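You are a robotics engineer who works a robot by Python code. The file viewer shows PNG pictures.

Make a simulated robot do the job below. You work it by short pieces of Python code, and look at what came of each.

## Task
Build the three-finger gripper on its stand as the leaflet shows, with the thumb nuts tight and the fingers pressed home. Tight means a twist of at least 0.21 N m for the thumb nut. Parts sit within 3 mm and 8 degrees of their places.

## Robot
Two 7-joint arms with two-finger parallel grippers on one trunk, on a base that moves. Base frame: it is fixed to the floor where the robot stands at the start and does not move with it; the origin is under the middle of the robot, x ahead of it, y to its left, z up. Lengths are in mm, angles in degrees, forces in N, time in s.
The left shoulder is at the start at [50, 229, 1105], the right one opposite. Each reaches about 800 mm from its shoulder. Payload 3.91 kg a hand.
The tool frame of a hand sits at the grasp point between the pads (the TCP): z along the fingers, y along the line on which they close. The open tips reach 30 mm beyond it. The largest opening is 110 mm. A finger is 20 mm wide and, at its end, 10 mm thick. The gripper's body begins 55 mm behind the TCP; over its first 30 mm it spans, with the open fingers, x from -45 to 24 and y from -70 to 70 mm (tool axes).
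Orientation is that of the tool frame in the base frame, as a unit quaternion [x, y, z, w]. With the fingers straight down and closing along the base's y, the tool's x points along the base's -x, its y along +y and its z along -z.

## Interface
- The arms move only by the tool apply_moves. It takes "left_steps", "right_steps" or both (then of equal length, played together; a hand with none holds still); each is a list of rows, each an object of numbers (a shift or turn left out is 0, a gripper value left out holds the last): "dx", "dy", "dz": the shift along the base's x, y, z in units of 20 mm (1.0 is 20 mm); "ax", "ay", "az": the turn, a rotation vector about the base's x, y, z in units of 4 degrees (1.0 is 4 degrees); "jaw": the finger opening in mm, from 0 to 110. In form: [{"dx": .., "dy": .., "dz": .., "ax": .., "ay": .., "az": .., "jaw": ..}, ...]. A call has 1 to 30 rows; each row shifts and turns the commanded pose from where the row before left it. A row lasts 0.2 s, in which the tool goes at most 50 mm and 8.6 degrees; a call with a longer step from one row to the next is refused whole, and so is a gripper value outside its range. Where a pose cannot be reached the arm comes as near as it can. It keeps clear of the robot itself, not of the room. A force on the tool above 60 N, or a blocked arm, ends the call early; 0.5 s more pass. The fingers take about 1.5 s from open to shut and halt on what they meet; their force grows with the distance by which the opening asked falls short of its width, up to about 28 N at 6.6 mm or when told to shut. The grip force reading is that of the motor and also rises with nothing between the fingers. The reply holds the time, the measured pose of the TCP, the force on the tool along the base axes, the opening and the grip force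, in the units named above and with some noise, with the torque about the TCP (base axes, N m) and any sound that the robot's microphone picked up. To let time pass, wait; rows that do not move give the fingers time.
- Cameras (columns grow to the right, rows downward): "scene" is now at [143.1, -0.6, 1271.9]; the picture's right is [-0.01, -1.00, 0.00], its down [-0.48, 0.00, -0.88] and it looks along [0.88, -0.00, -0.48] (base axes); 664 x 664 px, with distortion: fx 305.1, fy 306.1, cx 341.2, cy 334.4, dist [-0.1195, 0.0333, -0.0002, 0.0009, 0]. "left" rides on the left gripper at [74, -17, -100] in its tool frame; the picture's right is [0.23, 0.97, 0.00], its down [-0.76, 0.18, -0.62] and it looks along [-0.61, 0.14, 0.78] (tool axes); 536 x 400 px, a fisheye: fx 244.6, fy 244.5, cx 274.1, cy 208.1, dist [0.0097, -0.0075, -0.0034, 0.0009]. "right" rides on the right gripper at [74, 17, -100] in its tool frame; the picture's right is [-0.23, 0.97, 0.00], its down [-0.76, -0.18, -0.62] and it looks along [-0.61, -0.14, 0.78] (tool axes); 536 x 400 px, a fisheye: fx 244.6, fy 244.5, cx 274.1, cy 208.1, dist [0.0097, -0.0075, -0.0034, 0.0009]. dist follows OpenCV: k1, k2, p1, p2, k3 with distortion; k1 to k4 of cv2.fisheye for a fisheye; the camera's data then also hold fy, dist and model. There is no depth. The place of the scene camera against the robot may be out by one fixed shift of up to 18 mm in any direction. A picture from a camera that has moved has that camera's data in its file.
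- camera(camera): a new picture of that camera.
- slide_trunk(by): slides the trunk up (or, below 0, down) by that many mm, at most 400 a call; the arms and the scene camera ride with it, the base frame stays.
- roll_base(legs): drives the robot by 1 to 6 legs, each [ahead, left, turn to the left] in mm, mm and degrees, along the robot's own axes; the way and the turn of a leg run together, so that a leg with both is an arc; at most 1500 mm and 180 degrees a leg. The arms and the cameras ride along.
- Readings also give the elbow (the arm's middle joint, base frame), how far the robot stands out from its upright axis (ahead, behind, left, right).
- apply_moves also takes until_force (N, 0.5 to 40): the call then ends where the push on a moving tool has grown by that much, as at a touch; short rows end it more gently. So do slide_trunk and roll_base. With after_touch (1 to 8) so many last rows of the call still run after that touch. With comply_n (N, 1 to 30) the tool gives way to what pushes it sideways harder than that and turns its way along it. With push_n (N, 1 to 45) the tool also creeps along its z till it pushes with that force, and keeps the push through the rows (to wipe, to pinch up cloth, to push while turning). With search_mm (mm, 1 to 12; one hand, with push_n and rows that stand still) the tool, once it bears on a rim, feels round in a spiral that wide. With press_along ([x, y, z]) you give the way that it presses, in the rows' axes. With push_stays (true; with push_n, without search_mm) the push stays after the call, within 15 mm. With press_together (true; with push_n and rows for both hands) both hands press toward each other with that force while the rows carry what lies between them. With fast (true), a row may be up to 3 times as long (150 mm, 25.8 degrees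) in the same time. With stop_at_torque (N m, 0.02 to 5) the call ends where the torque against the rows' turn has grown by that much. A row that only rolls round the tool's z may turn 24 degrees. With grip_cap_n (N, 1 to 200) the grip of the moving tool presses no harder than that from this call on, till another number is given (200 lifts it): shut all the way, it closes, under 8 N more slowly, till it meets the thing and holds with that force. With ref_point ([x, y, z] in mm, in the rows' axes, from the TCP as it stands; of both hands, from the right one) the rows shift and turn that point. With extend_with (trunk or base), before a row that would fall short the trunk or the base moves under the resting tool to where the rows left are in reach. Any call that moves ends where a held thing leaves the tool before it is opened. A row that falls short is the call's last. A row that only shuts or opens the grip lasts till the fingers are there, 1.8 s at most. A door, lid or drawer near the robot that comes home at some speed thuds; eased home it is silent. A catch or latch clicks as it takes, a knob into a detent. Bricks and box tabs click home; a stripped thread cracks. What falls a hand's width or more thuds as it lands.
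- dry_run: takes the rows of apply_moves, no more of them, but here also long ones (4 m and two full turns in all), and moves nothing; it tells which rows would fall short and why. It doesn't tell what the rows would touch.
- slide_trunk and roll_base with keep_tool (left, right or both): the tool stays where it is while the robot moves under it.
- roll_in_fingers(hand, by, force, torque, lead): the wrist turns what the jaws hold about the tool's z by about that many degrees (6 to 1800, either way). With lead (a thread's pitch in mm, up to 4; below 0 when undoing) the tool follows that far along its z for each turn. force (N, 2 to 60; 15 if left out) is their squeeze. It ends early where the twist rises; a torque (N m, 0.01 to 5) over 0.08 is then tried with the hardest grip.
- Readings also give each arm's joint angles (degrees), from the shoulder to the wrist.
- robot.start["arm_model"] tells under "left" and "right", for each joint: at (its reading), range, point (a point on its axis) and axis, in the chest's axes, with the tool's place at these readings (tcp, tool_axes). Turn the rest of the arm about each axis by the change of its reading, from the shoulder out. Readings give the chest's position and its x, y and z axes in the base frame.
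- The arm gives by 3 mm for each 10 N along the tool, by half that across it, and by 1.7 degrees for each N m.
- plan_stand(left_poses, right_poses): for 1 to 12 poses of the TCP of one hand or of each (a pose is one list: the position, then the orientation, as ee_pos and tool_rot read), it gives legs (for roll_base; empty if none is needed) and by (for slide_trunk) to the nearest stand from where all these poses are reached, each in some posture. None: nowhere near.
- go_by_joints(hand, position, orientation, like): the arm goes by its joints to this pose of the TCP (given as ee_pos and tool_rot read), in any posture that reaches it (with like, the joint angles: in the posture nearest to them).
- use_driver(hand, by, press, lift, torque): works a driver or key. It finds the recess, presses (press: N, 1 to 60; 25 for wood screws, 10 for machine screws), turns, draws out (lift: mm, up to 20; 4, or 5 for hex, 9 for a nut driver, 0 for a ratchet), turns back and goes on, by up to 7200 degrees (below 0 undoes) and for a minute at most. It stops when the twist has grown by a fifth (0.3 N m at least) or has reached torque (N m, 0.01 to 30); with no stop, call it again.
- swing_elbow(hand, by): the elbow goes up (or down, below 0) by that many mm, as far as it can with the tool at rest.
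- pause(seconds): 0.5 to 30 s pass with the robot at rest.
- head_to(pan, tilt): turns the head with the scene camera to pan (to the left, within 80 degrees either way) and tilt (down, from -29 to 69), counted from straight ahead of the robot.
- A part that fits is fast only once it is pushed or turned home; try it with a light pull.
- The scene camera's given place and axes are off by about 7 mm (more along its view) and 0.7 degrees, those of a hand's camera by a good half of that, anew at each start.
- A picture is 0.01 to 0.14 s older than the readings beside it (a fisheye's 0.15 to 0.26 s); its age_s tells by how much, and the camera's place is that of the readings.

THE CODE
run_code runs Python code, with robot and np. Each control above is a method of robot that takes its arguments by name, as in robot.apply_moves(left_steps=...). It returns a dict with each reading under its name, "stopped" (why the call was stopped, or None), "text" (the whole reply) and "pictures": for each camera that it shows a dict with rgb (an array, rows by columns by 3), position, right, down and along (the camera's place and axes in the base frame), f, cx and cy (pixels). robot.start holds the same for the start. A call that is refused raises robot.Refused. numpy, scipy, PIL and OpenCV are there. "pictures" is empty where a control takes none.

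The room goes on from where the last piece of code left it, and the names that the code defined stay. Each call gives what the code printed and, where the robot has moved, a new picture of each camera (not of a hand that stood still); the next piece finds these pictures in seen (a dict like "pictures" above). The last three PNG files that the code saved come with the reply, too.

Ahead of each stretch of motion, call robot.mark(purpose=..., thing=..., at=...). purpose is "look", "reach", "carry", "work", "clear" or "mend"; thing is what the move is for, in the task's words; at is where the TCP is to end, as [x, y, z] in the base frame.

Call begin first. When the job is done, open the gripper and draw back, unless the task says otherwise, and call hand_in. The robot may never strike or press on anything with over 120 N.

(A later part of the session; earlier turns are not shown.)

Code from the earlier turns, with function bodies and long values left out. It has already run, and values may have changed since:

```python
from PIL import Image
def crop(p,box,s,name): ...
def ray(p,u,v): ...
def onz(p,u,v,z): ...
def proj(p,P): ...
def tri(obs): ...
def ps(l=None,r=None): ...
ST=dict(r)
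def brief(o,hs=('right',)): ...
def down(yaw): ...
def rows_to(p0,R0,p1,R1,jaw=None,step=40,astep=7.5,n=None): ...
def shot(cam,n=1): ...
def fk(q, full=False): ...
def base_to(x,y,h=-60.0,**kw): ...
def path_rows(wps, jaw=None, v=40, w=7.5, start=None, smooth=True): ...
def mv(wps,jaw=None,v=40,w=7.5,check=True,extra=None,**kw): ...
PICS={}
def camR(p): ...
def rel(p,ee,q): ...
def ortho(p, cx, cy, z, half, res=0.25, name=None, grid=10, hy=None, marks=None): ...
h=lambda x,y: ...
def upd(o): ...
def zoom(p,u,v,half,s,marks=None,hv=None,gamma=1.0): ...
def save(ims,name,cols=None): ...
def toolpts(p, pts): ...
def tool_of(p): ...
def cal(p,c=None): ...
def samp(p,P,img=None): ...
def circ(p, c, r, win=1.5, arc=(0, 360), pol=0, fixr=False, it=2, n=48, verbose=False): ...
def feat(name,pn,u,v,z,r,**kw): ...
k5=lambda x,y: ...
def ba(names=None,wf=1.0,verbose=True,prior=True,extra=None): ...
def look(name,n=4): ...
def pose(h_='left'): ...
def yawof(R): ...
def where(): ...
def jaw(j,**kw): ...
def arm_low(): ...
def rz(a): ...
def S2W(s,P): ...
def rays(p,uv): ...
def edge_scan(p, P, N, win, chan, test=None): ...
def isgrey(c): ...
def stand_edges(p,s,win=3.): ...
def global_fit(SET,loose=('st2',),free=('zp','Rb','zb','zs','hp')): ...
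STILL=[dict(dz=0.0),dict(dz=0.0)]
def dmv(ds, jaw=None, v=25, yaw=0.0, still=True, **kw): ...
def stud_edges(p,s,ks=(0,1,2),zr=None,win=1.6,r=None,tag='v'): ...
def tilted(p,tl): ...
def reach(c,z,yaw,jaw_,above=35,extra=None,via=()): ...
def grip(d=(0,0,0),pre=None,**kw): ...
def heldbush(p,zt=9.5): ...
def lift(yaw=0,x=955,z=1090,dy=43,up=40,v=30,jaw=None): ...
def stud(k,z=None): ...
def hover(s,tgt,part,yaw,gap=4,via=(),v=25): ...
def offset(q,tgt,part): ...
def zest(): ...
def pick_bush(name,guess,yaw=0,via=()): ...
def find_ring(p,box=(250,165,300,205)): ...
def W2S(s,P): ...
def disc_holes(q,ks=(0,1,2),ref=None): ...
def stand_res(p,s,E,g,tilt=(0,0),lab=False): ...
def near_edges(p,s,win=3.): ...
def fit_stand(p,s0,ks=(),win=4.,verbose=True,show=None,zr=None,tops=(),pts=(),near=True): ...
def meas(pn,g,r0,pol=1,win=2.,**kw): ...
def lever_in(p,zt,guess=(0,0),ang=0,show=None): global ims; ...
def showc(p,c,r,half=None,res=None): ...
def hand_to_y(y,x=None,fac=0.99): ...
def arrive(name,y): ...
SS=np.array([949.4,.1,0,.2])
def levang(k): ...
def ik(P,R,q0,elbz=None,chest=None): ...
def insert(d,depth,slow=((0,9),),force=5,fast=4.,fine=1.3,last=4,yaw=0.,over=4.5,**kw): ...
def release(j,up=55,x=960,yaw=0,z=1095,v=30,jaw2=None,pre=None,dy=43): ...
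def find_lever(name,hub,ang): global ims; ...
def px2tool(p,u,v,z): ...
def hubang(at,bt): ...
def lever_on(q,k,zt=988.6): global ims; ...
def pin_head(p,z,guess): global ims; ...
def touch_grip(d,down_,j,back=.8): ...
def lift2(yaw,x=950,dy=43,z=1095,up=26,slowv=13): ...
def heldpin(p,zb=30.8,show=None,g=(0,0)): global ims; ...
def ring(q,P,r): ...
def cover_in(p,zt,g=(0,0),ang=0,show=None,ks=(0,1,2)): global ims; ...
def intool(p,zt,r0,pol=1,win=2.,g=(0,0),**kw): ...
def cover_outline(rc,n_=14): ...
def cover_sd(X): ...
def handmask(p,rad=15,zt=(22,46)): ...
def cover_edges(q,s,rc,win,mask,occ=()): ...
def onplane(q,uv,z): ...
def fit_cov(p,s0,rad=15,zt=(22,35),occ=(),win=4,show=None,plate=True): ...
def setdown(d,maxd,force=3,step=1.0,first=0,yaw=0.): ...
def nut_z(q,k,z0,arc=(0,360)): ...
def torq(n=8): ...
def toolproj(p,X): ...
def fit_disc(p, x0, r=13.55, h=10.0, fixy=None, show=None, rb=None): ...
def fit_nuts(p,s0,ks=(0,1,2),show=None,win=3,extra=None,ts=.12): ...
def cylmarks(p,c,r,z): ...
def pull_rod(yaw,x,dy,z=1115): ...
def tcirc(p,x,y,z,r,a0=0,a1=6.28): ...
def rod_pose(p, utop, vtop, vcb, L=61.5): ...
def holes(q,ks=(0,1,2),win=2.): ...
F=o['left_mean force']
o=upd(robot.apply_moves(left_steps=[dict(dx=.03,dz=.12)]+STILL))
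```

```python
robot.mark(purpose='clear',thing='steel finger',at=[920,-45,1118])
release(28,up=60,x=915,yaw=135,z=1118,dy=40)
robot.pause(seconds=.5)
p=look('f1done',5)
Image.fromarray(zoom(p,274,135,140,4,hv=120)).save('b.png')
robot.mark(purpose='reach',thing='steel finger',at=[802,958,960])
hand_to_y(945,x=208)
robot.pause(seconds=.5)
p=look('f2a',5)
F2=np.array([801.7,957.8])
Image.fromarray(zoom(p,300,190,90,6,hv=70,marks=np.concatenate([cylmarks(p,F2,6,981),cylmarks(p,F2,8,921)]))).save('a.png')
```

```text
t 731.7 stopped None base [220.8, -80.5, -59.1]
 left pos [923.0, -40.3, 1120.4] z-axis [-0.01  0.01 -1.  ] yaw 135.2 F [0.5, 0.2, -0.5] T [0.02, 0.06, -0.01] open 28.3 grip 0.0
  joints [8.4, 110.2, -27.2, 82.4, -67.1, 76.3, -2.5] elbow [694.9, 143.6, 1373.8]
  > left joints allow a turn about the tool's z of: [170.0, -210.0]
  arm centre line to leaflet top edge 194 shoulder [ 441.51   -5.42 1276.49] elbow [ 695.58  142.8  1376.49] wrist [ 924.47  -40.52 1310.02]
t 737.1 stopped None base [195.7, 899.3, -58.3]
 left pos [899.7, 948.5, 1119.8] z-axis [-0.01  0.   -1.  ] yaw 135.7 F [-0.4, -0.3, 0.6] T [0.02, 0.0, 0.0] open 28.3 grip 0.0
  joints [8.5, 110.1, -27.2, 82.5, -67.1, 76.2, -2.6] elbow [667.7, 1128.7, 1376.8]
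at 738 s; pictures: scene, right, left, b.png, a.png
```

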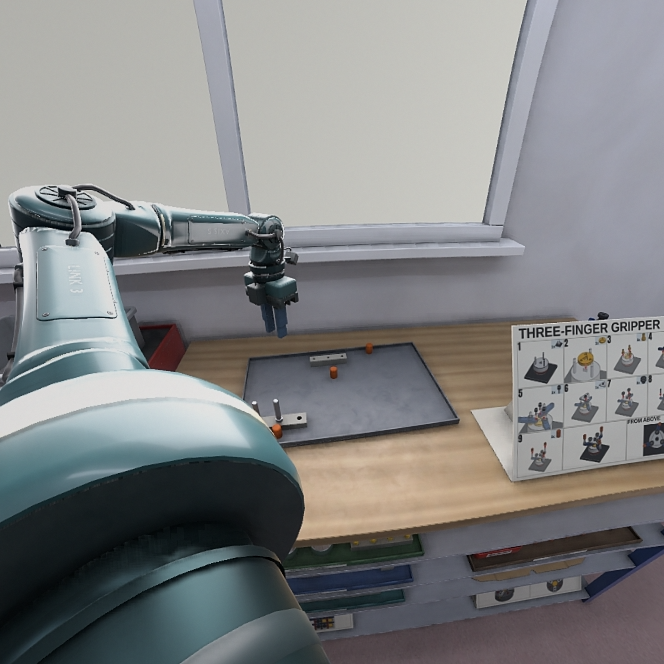

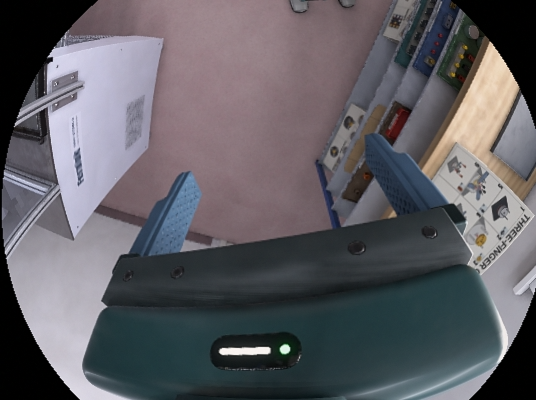

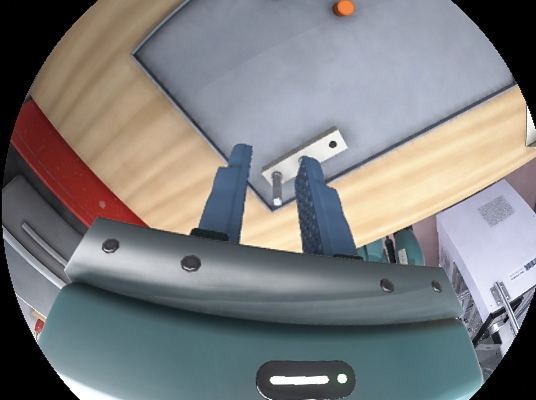

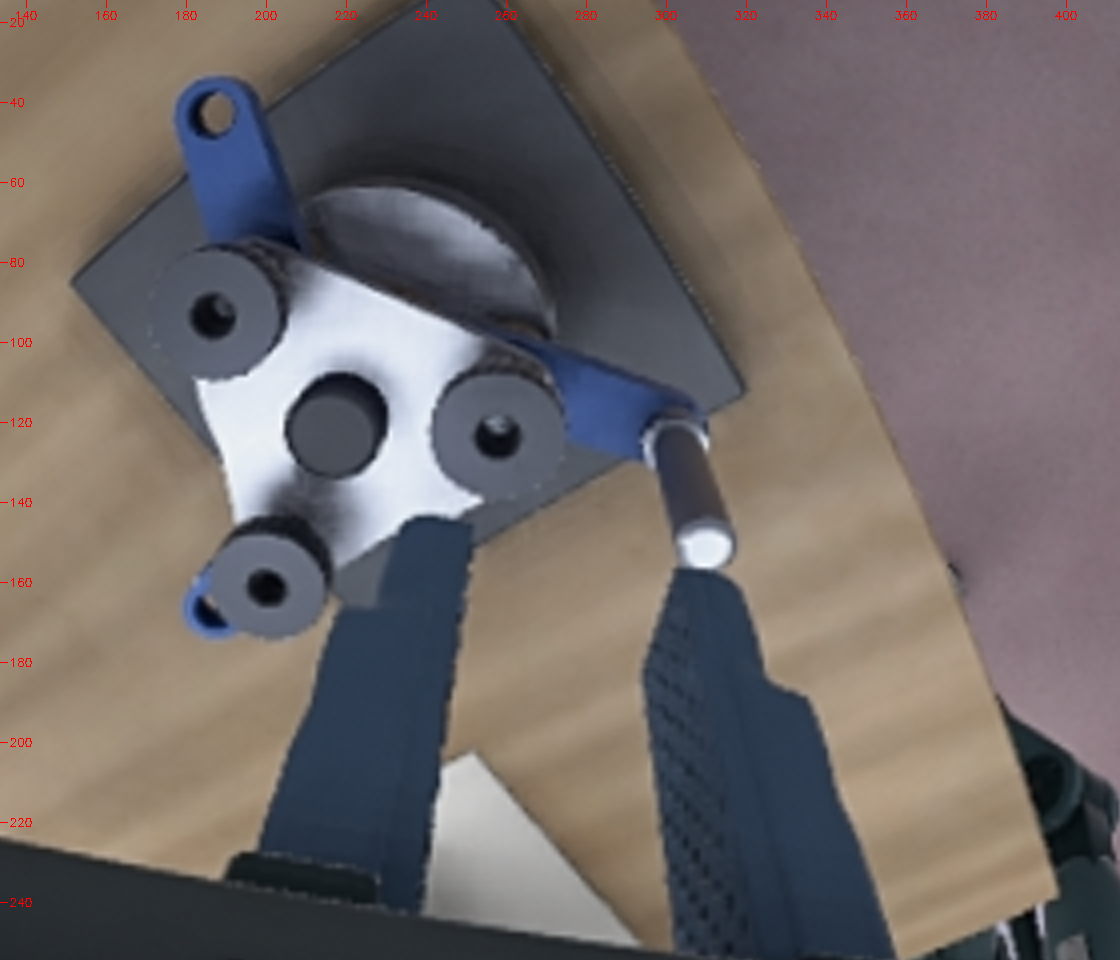

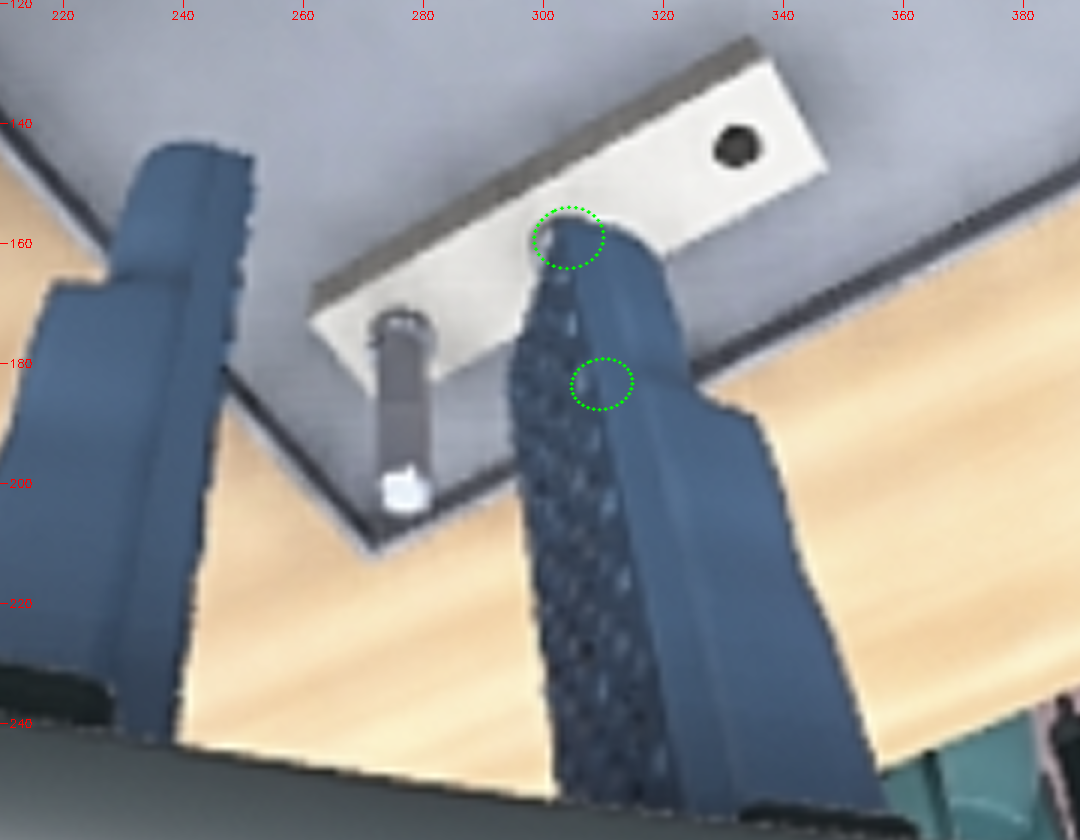

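```python
h1=onz(p,332.3,144.0,921);t3=onz(p,277.0,201.7,982);print(h1,t3)
print('tip C',tri([(PICS['f1a'],361.2,188.8),(PICS['n1h'],174.7,209.7),(PICS['f1h'],397,135.3)]))
F2=(h1[:2]+t3[:2])/2;print(F2)
mv([([812,955,1048],down(149)),([*F2,1018],None),([*F2,985],None),([*F2,964],None)],jaw=26,v=28,extra=STILL)
p=look('f2b',6)
Image.fromarray(zoom(p,274,190,70,8,hv=70,marks=np.concatenate([cylmarks(p,F2,4.3,982),cylmarks(p,F2,8,920.5),cylmarks(p,F2,8,928)]))).save('a.png')
print(p['t'])
```

```text
[803.39 914.03 921.  ] [ 799.38 1004.09  982.  ]
tip C (array([772.36, 960.  , 931.54]), [array([-0.5, -0.9]), array([-0.4,  0.5]), array([0.3, 0.1])])
[801.39 959.06]
t 739.9 stopped None base [196.0, 902.5, -58.4]
 left pos [802.6, 957.2, 965.1] z-axis [ 0. -0. -1.] yaw 148.7 F [0.2, -0.2, 0.4] T [0.02, 0.01, 0.02] open 26.2 grip 0.0
  joints [7.4, 108.8, -50.7, 104.8, -78.4, 44.9, 27.3] elbow [676.7, 1128.0, 1363.2]
  > left joints allow a turn about the tool's z of: [200.0, -230.0]
[802.   957.68 964.37]
at 740 s; pictures: scene, left, a.png
```

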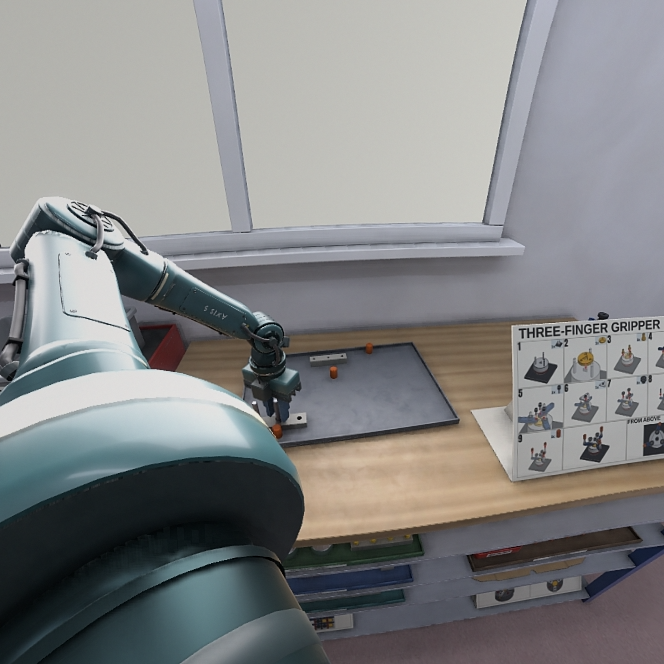

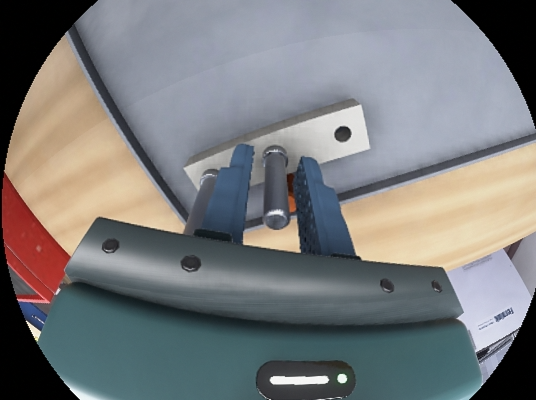

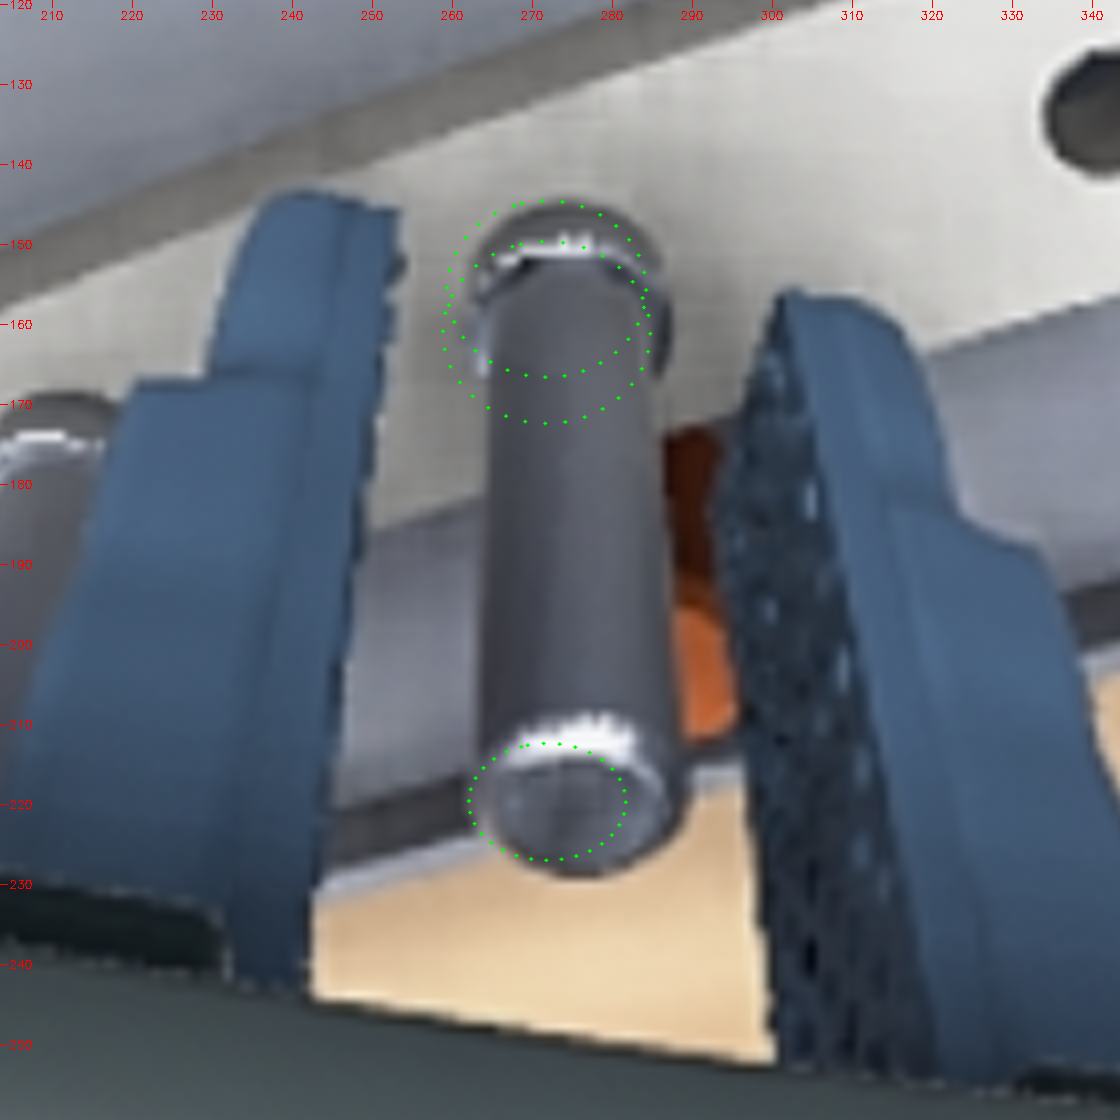

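```python
x=rod_pose(p,275.8,221.6,144.4,61.7);print(x)
dv=p['Rt']@(x-np.array([.6,.15,-23.0]));print(dv)
assert np.linalg.norm(dv)<7
grip(dv,pre=20)
robot.pause(seconds=.5)
p0=look('f2g',4)
robot.mark(purpose='carry',thing='steel finger',at=[1025,-14,1040])
t,R=pose();bx,by,bh=ST['robot x, y, heading']
r1=[dict(dz=.2),dict(dz=.4),dict(dz=.55),dict(dz=.65)]
r2=path_rows([(t+[18,-6,72],None),([bx+745,by+50,1125],down(140))],v=32,start=(t+[0,0,36],R))
tx=robot.dry_run(left_steps=r1+r2)['text'];assert tx.startswith('every row'),tx
o=upd(robot.apply_moves(left_steps=r1+r2+STILL));brief(o,('left',))
p=look('f2h',6)
save([zoom(p0,274,185,40,9,hv=60,gamma=.8),zoom(p,274,185,40,9,hv=60,gamma=.8)],'a.png')
```

```text
[  0.04   0.6  -19.71]
[-0.71 -0.11 -3.29]
t 740.6 stopped None base [196.0, 902.5, -58.4]
 left pos [801.8, 957.5, 961.5] z-axis [ 0. -0. -1.] yaw 148.7 F [0.5, -0.3, 0.7] T [0.0, 0.0, 0.0] open 11.5 grip 28.1
  joints [7.1, 108.5, -50.8, 104.8, -78.9, 44.6, 27.6] elbow [673.3, 1131.1, 1361.6]
  > left joints allow a turn about the tool's z of: [200.0, -230.0]
t 744.0 stopped None base [196.0, 902.6, -58.4]
 left pos [943.5, 951.4, 1124.3] z-axis [ 0. -0. -1.] yaw 140.1 F [-0.6, -0.4, -0.7] T [0.01, 0.0, -0.02] open 11.4 grip 28.2
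  joints [-5.2, 104.0, -8.4, 69.1, -72.0, 82.4, -4.0] elbow [691.3, 1110.6, 1347.7]
  > left joints allow a turn about the tool's z of: [170.0, -220.0]
at 744 s; pictures: scene, left, a.png
```

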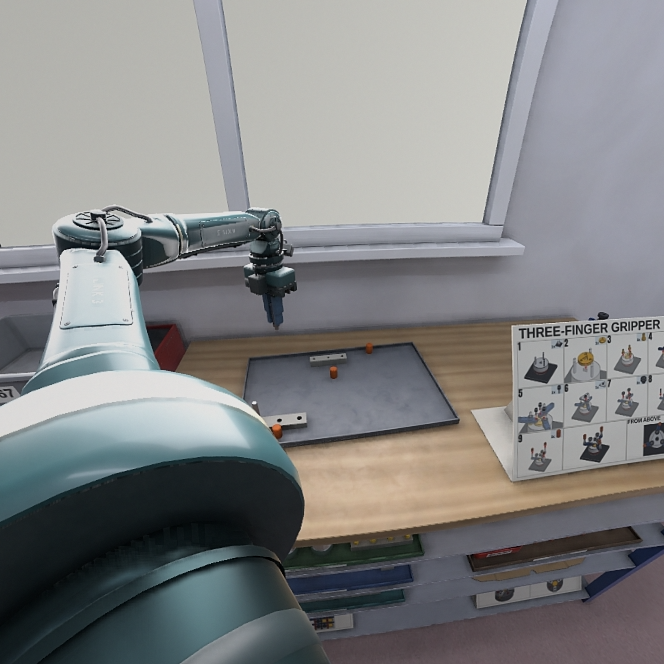

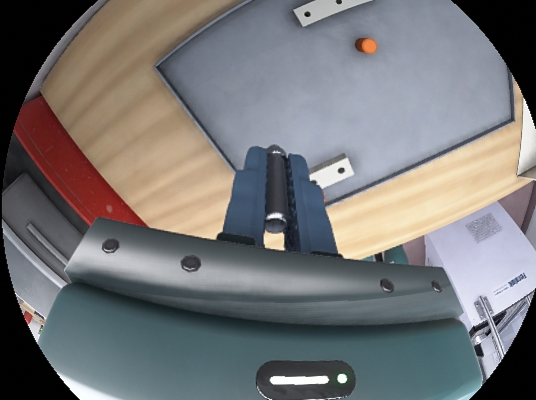

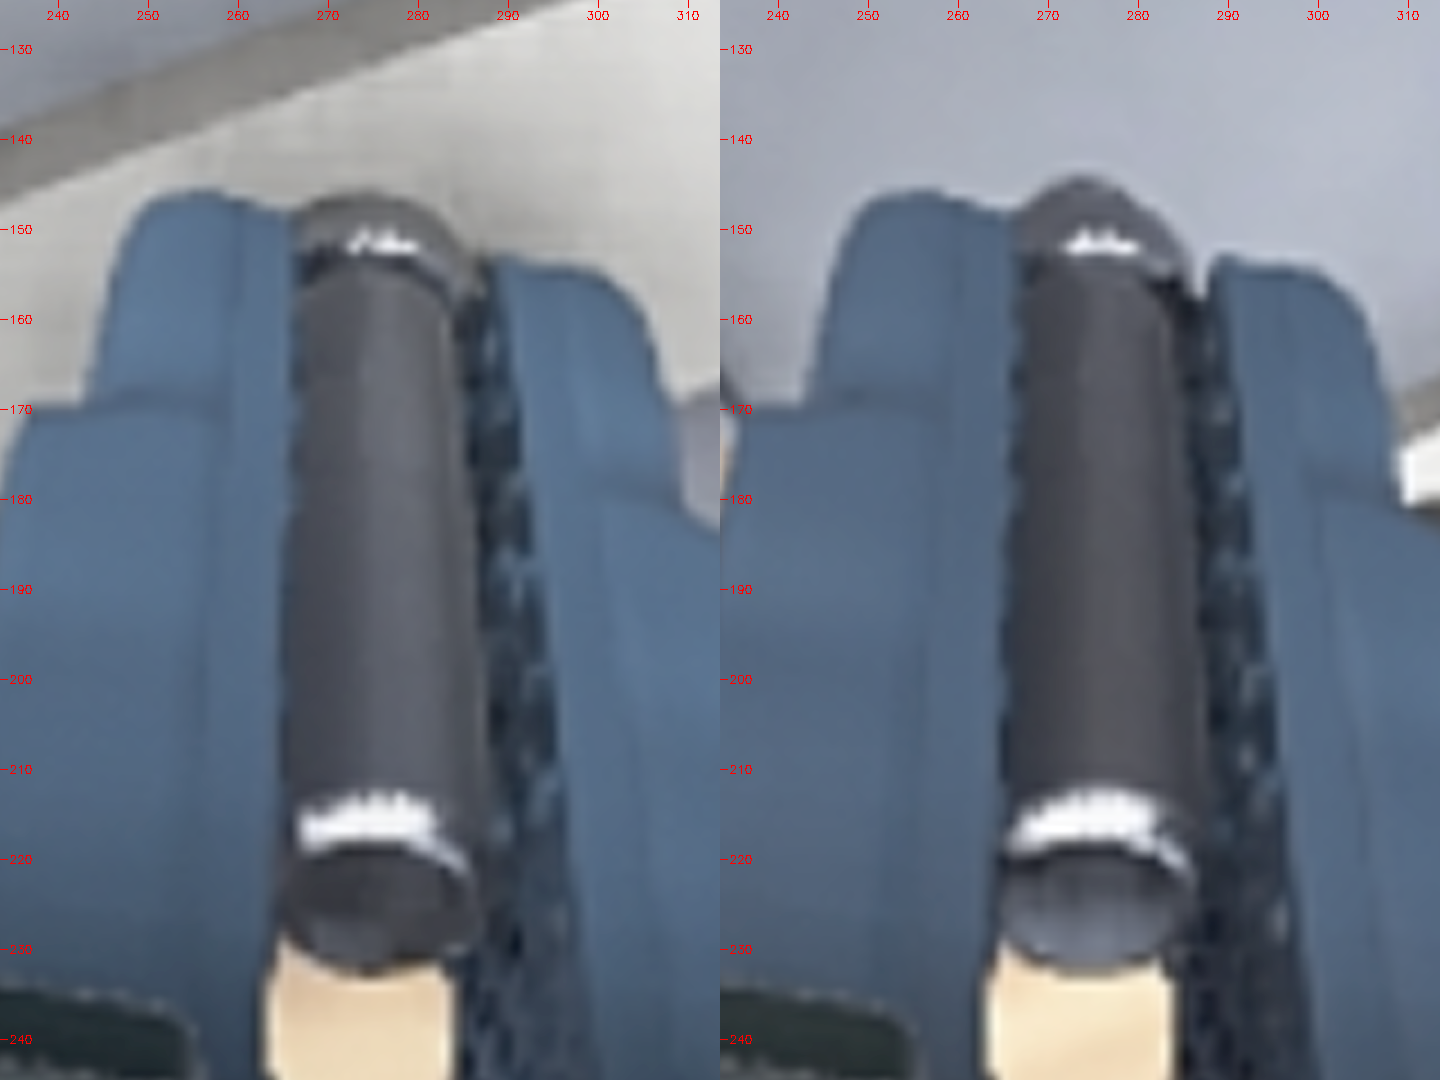

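```python
print(rod_pose(p,275.2,225.6,145.8,61.7))
PART=np.array([.3,-.1,50.1])
hand_to_y(-14,x=228)
robot.pause(seconds=.5)
p=look('f2s',6)
s,q=fit_nuts(p,SS,(0,1,2),win=4,show='a.png')
ims=[];hh=holes(q,(0,));save(ims,'b.png')
H0=hh[0]
P=S2W(s,H0)[0]-down(140).apply(PART)
rows=path_rows([(P+[0,0,40],down(140)),(P+[0,0,-20],None)],None,25)
print(robot.dry_run(left_steps=rows)['text'])
```

```text
[  0.33   0.25 -22.6 ]
  arm centre line to leaflet top edge 177 shoulder [ 419.67  976.73 1276.5 ] elbow [ 690.27 1112.35 1346.55] wrist [ 942.97  952.7  1313.81]
t 749.1 stopped None base [206.8, -52.2, -60.5]
 left pos [952.9, -22.7, 1124.5] z-axis [ 0. -0. -1.] yaw 137.9 F [0.2, -0.4, -0.1] T [0.03, 0.0, 0.03] open 11.4 grip 28.1
  joints [-4.8, 104.0, -8.7, 69.2, -72.0, 82.4, -3.9] elbow [706.1, 147.9, 1346.9]
  stand [948.21   0.5   -0.07   0.2 ] sd [0.4  0.34 0.39 0.12] tilt [-0.2 -0. ] nuts [0, 2] res [-0.07 -0.11  0.07  0.06] {'p0': 20, 'p1': 35, 'p3': 20}
   [1023.62  -13.27  988.33] r 6.07 e 0.09 n 48
   hole 0 [ 75.36 -14.02 988.4 ] arm 41.8 angle -19.6
left hand would fall short: row 6, 7 (row 6: joint 1 at its end (1 is at the shoulder); short by 17.0 mm and 0.0 degrees; another posture of the arm reaches the last pose; with extend_with the robot looks for a place from which the rows are in reach)
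at 750 s; pictures: scene, right, left, a.png, b.png
```

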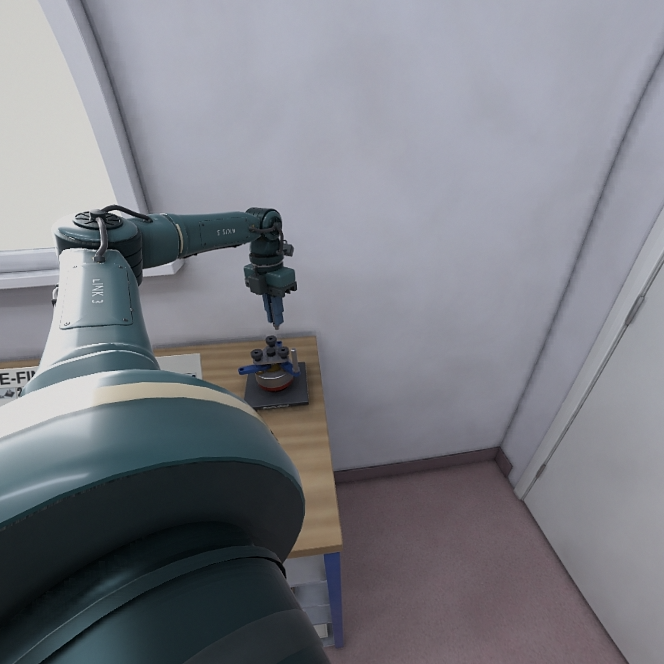

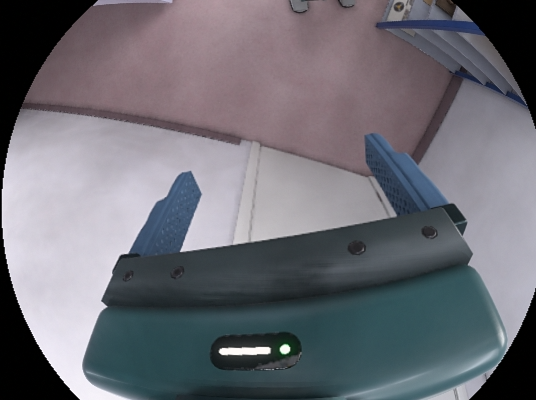

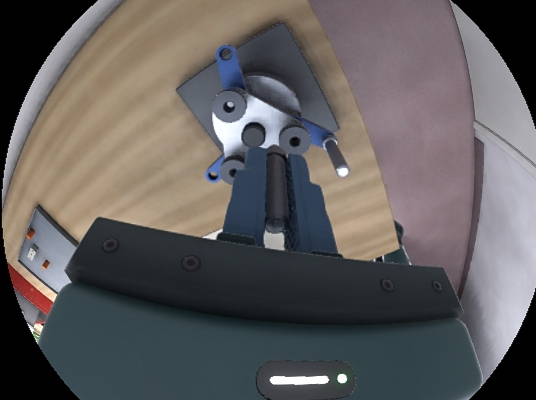

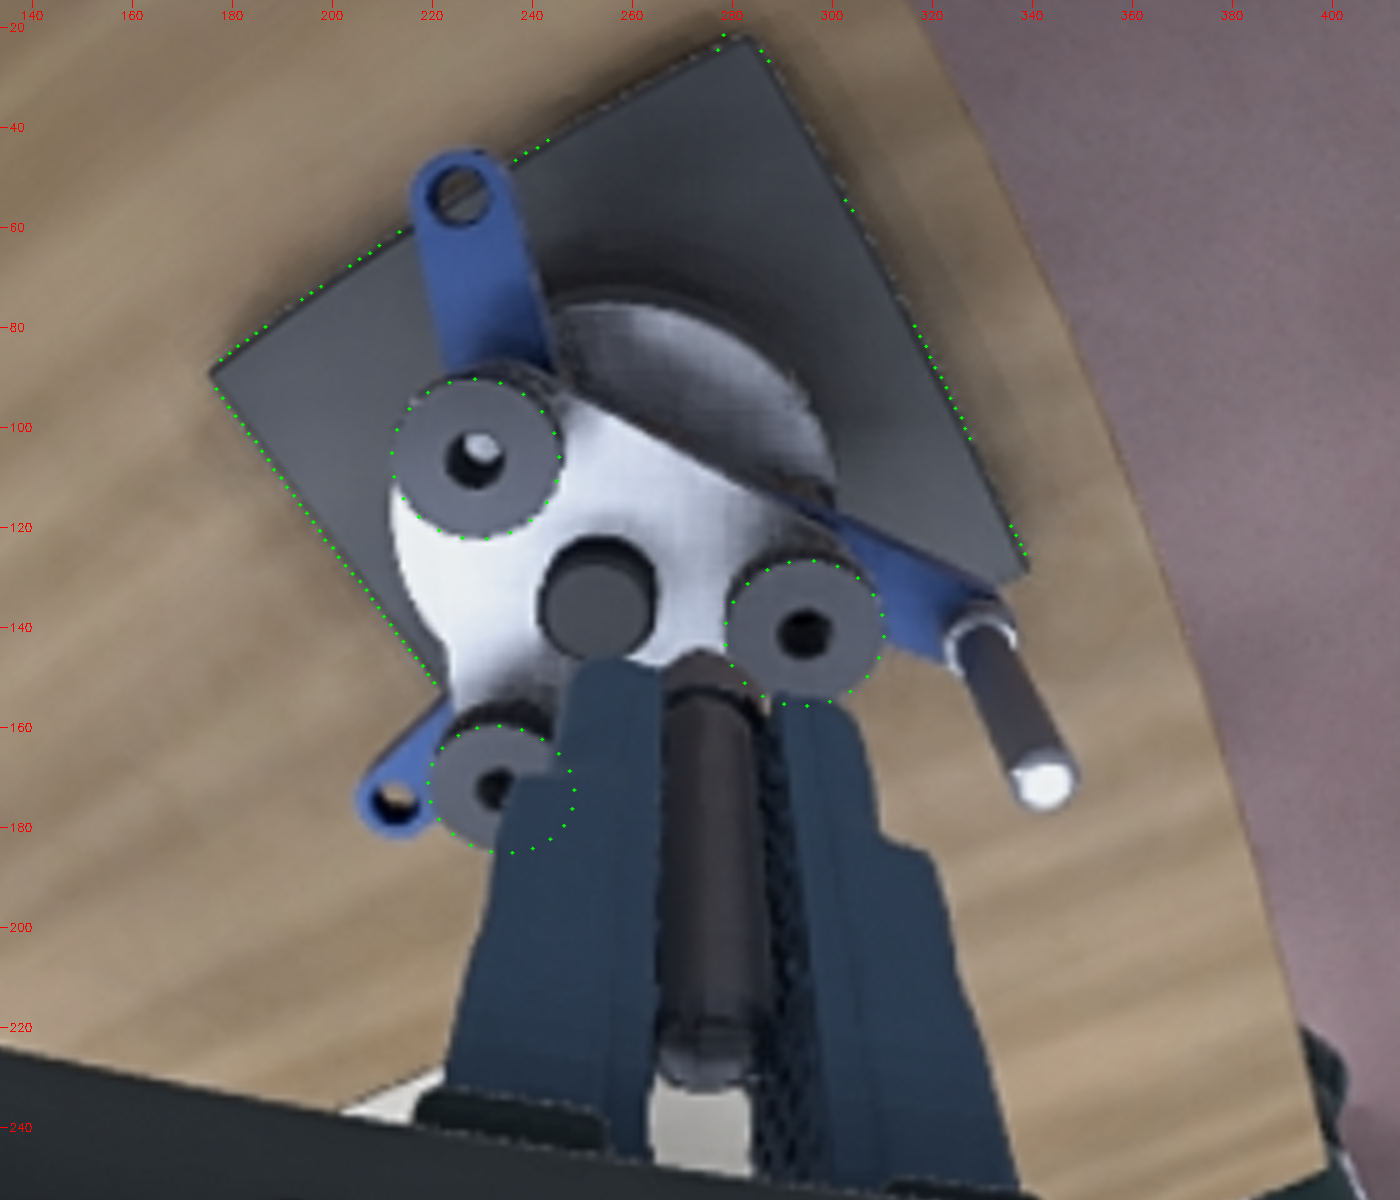

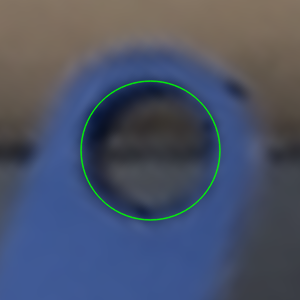

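```python
print([(j['range']) for j in robot.start['arm_model']['left']['joints']] if 'joints' in robot.start['arm_model']['left'] else robot.start['arm_model']['left'])
c0=np.array(ST['chest position']);q0=np.array(ST['left_joint angles'])
for dx,dy in ((0,0),(25,0),(25,-30),(25,-60),(35,-30)):
    for ez in (1240,1260,1280,1300):
        qq,el=ik(P+[0,0,-12],down(140),q0,ez,chest=c0+[dx,dy,0]);print((dx,dy),ez,qq.round(0),el.round(0))
print(ST['stands out'])
```

```text
{'at': [111.56, 34.47, -73.38, 99.18, -65.86, 114.23, -107.3], 'range': [[-66.0, 170.0], [-23.0, 147.0], [-147.0, 147.0], [2.0, 144.0], [-164.0, 164.0], [-115.0, 115.0], [-172.0, 172.0]], 'point': [[50.0, 164.6, 0.0], [50.0, 229.0, 0.0], [121.3, 281.6, 28.2], [295.7, 388.7, 103.2], [338.2, 313.8, 150.1], [393.7, 136.3, 234.0], [393.7, 136.2, 179.0]], 'axis': [[0.0, -1.0, 0.0], [-0.3675, 0.0, 0.93], [-0.7667, -0.566, -0.3029], [0.5026, -0.2358, -0.8317], [-0.2719, 0.8701, -0.411], [0.9544, 0.2985, 0.0005], [-0.0006, 0.0005, 1.0]], 'slides': [False, False, False, False, False, False, False], 'tcp': [393.8, 136.2, 44.0], 'tool_axes': [[-1.0, -0.0013, -0.0006], [-0.0013, 1.0, -0.0005], [0.0006, -0.0005, -1.0]]}
(0, 0) 1240 [ 67.  72. -65.  33. -97.  86. -20.] [ 735.   70. 1240.]
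(0, 0) 1260 [-97. 107.  83.  33. -80.  81. -20.] [ 737.   68. 1260.]
(0, 0) 1280 [-82. 109.  51.  33. -61.  76. -22.] [ 739.   60. 1280.]
(0, 0) 1300 [-72. 115.  19.  33. -37.  71. -27.] [ 740.   41. 1300.]
(25, 0) 1240 [ 52.  79. -53.  49. -95.  86. -12.] [ 751.  111. 1240.]
(25, 0) 1260 [ 75.  81. -85.  49. -86.  81. -12.] [ 753.  110. 1260.]
(25, 0) 1280 [-79. 100.  60.  49. -75.  77. -12.] [ 754.  106. 1280.]
(25, 0) 1300 [-63. 104.  33.  49. -64.  72. -14.] [ 756.   96. 1300.]
(25, -30) 1240 [ 39.  81. -39.  49. -95.  86. -14.] [ 745.   98. 1240.]
(25, -30) 1260 [ 68.  84. -77.  49. -86.  81. -14.] [ 747.   97. 1260.]
(25, -30) 1280 [-75.  97.  55.  49. -76.  77. -15.] [ 749.   93. 1280.]
(25, -30) 1300 [-55. 101.  25.  49. -65.  72. -17.] [ 751.   84. 1300.]
(25, -60) 1240 [ 21.  83. -21.  49. -95.  86. -18.] [ 739.   82. 1240.]
(25, -60) 1260 [ 51.  86. -61.  49. -86.  81. -18.] [ 741.   82. 1260.]
(25, -60) 1280 [-65.  95.  46.  49. -76.  77. -18.] [ 744.   77. 1280.]
(25, -60) 1300 [-44.  99.  14.  49. -65.  72. -20.] [ 746.   68. 1300.]
(35, -30) 1240 [ 25.  83. -25.  54. -95.  86. -12.] [ 750.  110. 1240.]
(35, -30) 1260 [ 55.  86. -64.  54. -87.  81. -12.] [ 752.  109. 1260.]
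(35, -30) 1280 [-68.  95.  50.  54. -78.  77. -12.] [ 754.  105. 1280.]
(35, -30) 1300 [-45.  99.  19.  54. -69.  72. -14.] [ 756.   97. 1300.]
[435.0, 295.0, 726.0, 575.0]
at 750 s; pictures: none, as the robot has not moved
```

```python
for dx,dy in ((0,-60),(15,0),(25,0),(15,-40),(25,-25),(25,-50),(15,-70),(25,-80)):
    Q=P-[dx,dy,0]
    rows=path_rows([(Q+[0,0,45],down(140)),(Q+[0,0,-24],None)],None,20)
    print((dx,dy),robot.dry_run(left_steps=rows)['text'][:150])
o=robot.dry_run(left_steps=rows);print(o.keys())
```

```text
(0, -60) left hand would fall short: row 9, 10 (row 9: joint 1 at its end (1 is at the shoulder); short by 4.0 mm and 0.0 degrees; another posture of the arm r
(15, 0) every row is in reach
(25, 0) every row is in reach
(15, -40) every row is in reach
(25, -25) every row is in reach
(25, -50) every row is in reach
(15, -70) every row is in reach
(25, -80) every row is in reach
dict_keys(['stopped', 'text', 'every row is in reach', 'pictures'])
at 750 s; pictures: scene
```

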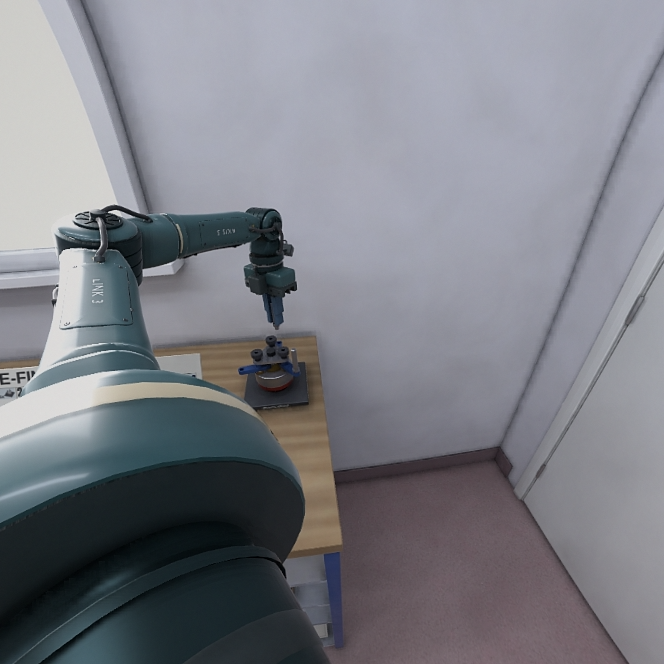

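```python
bx,by,bh=ST['robot x, y, heading']
base_to(bx+28,by-14)
t,R=pose()
P=S2W(s,H0+[0,0,20])[0]-down(145).apply(PART)
mv([([P[0]-6,P[1],1098],down(145)),(P+[0,0,14],None),(P,None)],v=25,extra=STILL)
arm_low()
p=look('f2t',6)
s,q=fit_nuts(p,s,(0,1,2),win=3,show='a.png',extra=[(H0,5.7)])
ims=[];hh=holes(q,(0,));save(ims,'b.png')
d=offset(q,hh[0],PART);offset(q,H0,PART)
```

```text
t 751.0 stopped None base [233.0, -58.5, -60.4]
 left pos [979.9, -34.5, 1124.9] z-axis [ 0. -0. -1.] yaw 137.9 F [-0.1, 0.0, -1.2] T [0.01, -0.02, -0.01] open 11.4 grip 28.1
  joints [-4.8, 104.0, -8.7, 69.2, -72.0, 82.4, -3.9] elbow [734.8, 136.1, 1346.2]
t 752.5 stopped None base [233.2, -58.6, -60.4]
 left pos [1024.0, -15.5, 1057.9] z-axis [ 0.   -0.01 -1.  ] yaw 144.7 F [0.2, -0.2, -0.6] T [-0.02, 0.03, 0.0] open 11.4 grip 27.9
  joints [-43.2, 105.7, 10.8, 51.2, -58.8, 72.5, -11.0] elbow [755.1, 89.0, 1327.2]
  > left joints allow a turn about the tool's z of: [160.0, -210.0]
  arm centre line to leaflet top edge 162 shoulder [ 457.4     6.97 1277.88] elbow [ 752.78   89.08 1328.18] wrist [1023.72  -14.29 1248.64]
  stand [947.12   0.43  -0.34   0.3 ] sd [0.85 0.64 0.54 0.16] tilt [-0.05  0.1 ] nuts [] res [] {'p1': 26, 'p2': 8, 'p3': 21, 'n0': 22}
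   [1023.1   -13.25  988.06] r 5.94 e 0.14 n 45
   hole 0 [ 75.91 -14.08 988.4 ] arm 42.3 angle -19.4
  offset to target [ -0.23   0.69 -18.78] tool yaw rel 144.41 lean [ 0.1  -0.28]
  offset to target [ -0.78   0.75 -18.78] tool yaw rel 144.41 lean [ 0.1  -0.28]
at 753 s; pictures: scene, right, left, a.png, b.png
```

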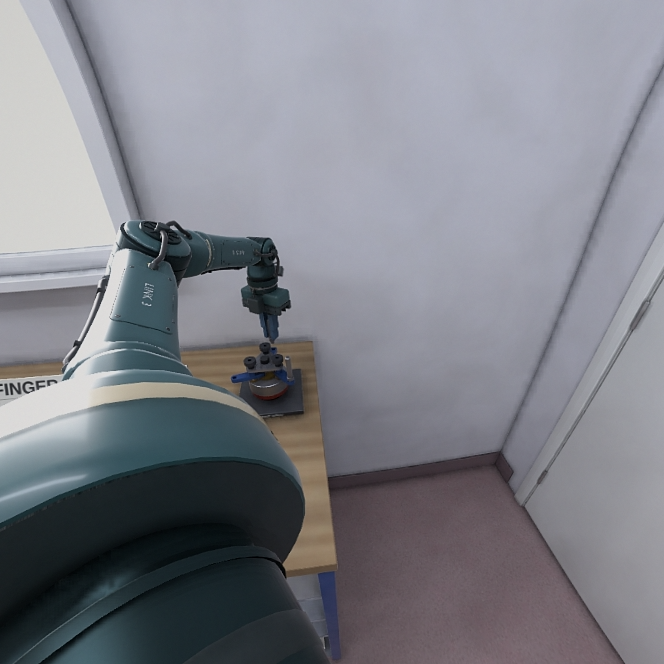

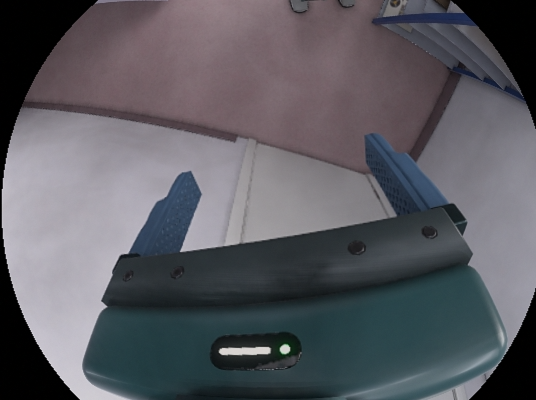

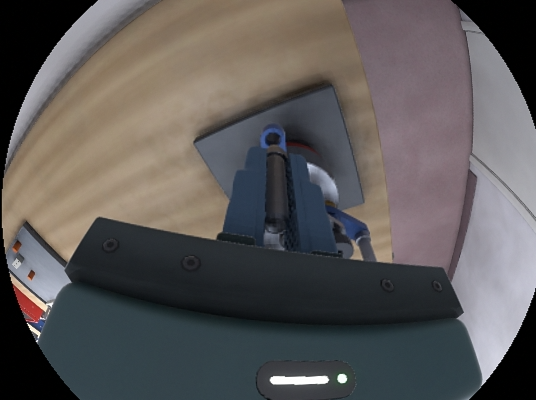

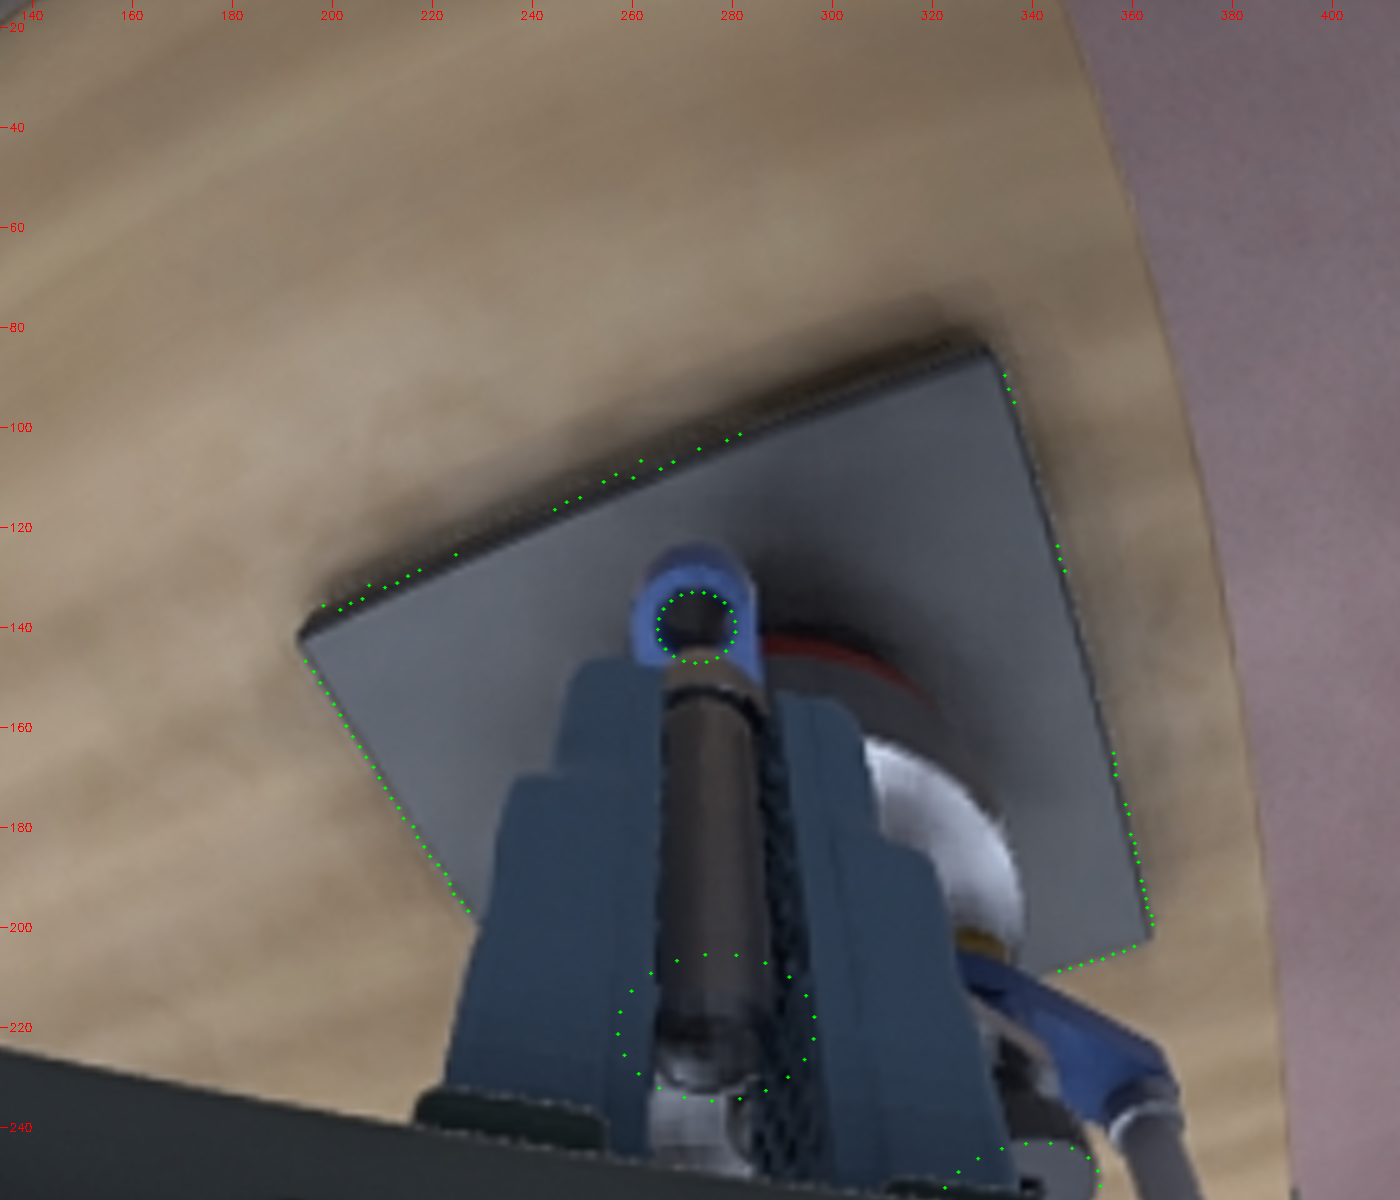

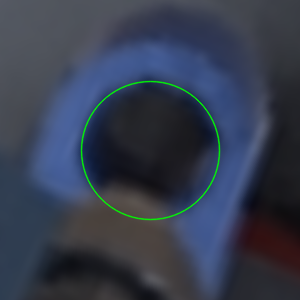

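```python
robot.mark(purpose='work',thing='steel finger',at=[1024,-14,1028.5])
def press_in(d,gap,depth=10,force=16,over=13):
    rows=[dict(dx=float(d[0]/20),dy=float(d[1]/20),dz=-.05)];done=1.
    while done<gap+depth+over:
        st=min(4.5,max(gap-3.5-done,1.5)) if done<gap+depth-1 else 2.2
        rows.append(dict(dz=float(-st/20)));done+=st
    tx=robot.dry_run(left_steps=rows)['text'];assert tx.startswith('every row'),tx
    z0=zest()
    o=upd(robot.apply_moves(left_steps=rows,until_force=force));brief(o,('left',))
    print('  rows',len(rows),'went down %.1f of %.1f expected'%(z0-zest(),gap+depth));return o
press_in([-.35,.7],18.8)
o=upd(robot.pause(seconds=.5));print(o['left_mean force'],o['left_torque'])
p=look('f2u',6)
save([zoom(PICS[n],274,165,30,10,hv=40,gamma=.8) for n in('f1w','f2u')],'a.png')
```

```text
t 756.7 stopped stopped in row 18 (left hand): the force on the tool changed by as much as was asked; the commanded pose now lies on the row's line, as far along as the tool got base [233.1, -58.6, -60.4]
 left pos [1024.9, -13.4, 1028.9] z-axis [ 0. -0. -1.] yaw 144.7 F [-3.4, 1.7, 2.2] T [-0.09, -0.02, -0.01] open 11.4 grip 28.0
  joints [-52.0, 106.5, 13.2, 49.6, -54.2, 68.3, -12.8] elbow [757.8, 79.5, 1317.1]
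  > left joints allow a turn about the tool's z of: [160.0, -200.0]
  > heard: snap
  > stopped in row 18 (left hand): the force on the tool changed by as much as was asked; the commanded pose now lies on the row's line, as far along as the tool got
  rows 20 went down 27.9 of 28.8 expected
[-2.7, 0.66, 2.4] [-0.01, -0.05, 0.03]
at 757 s; pictures: scene, left, a.png
```

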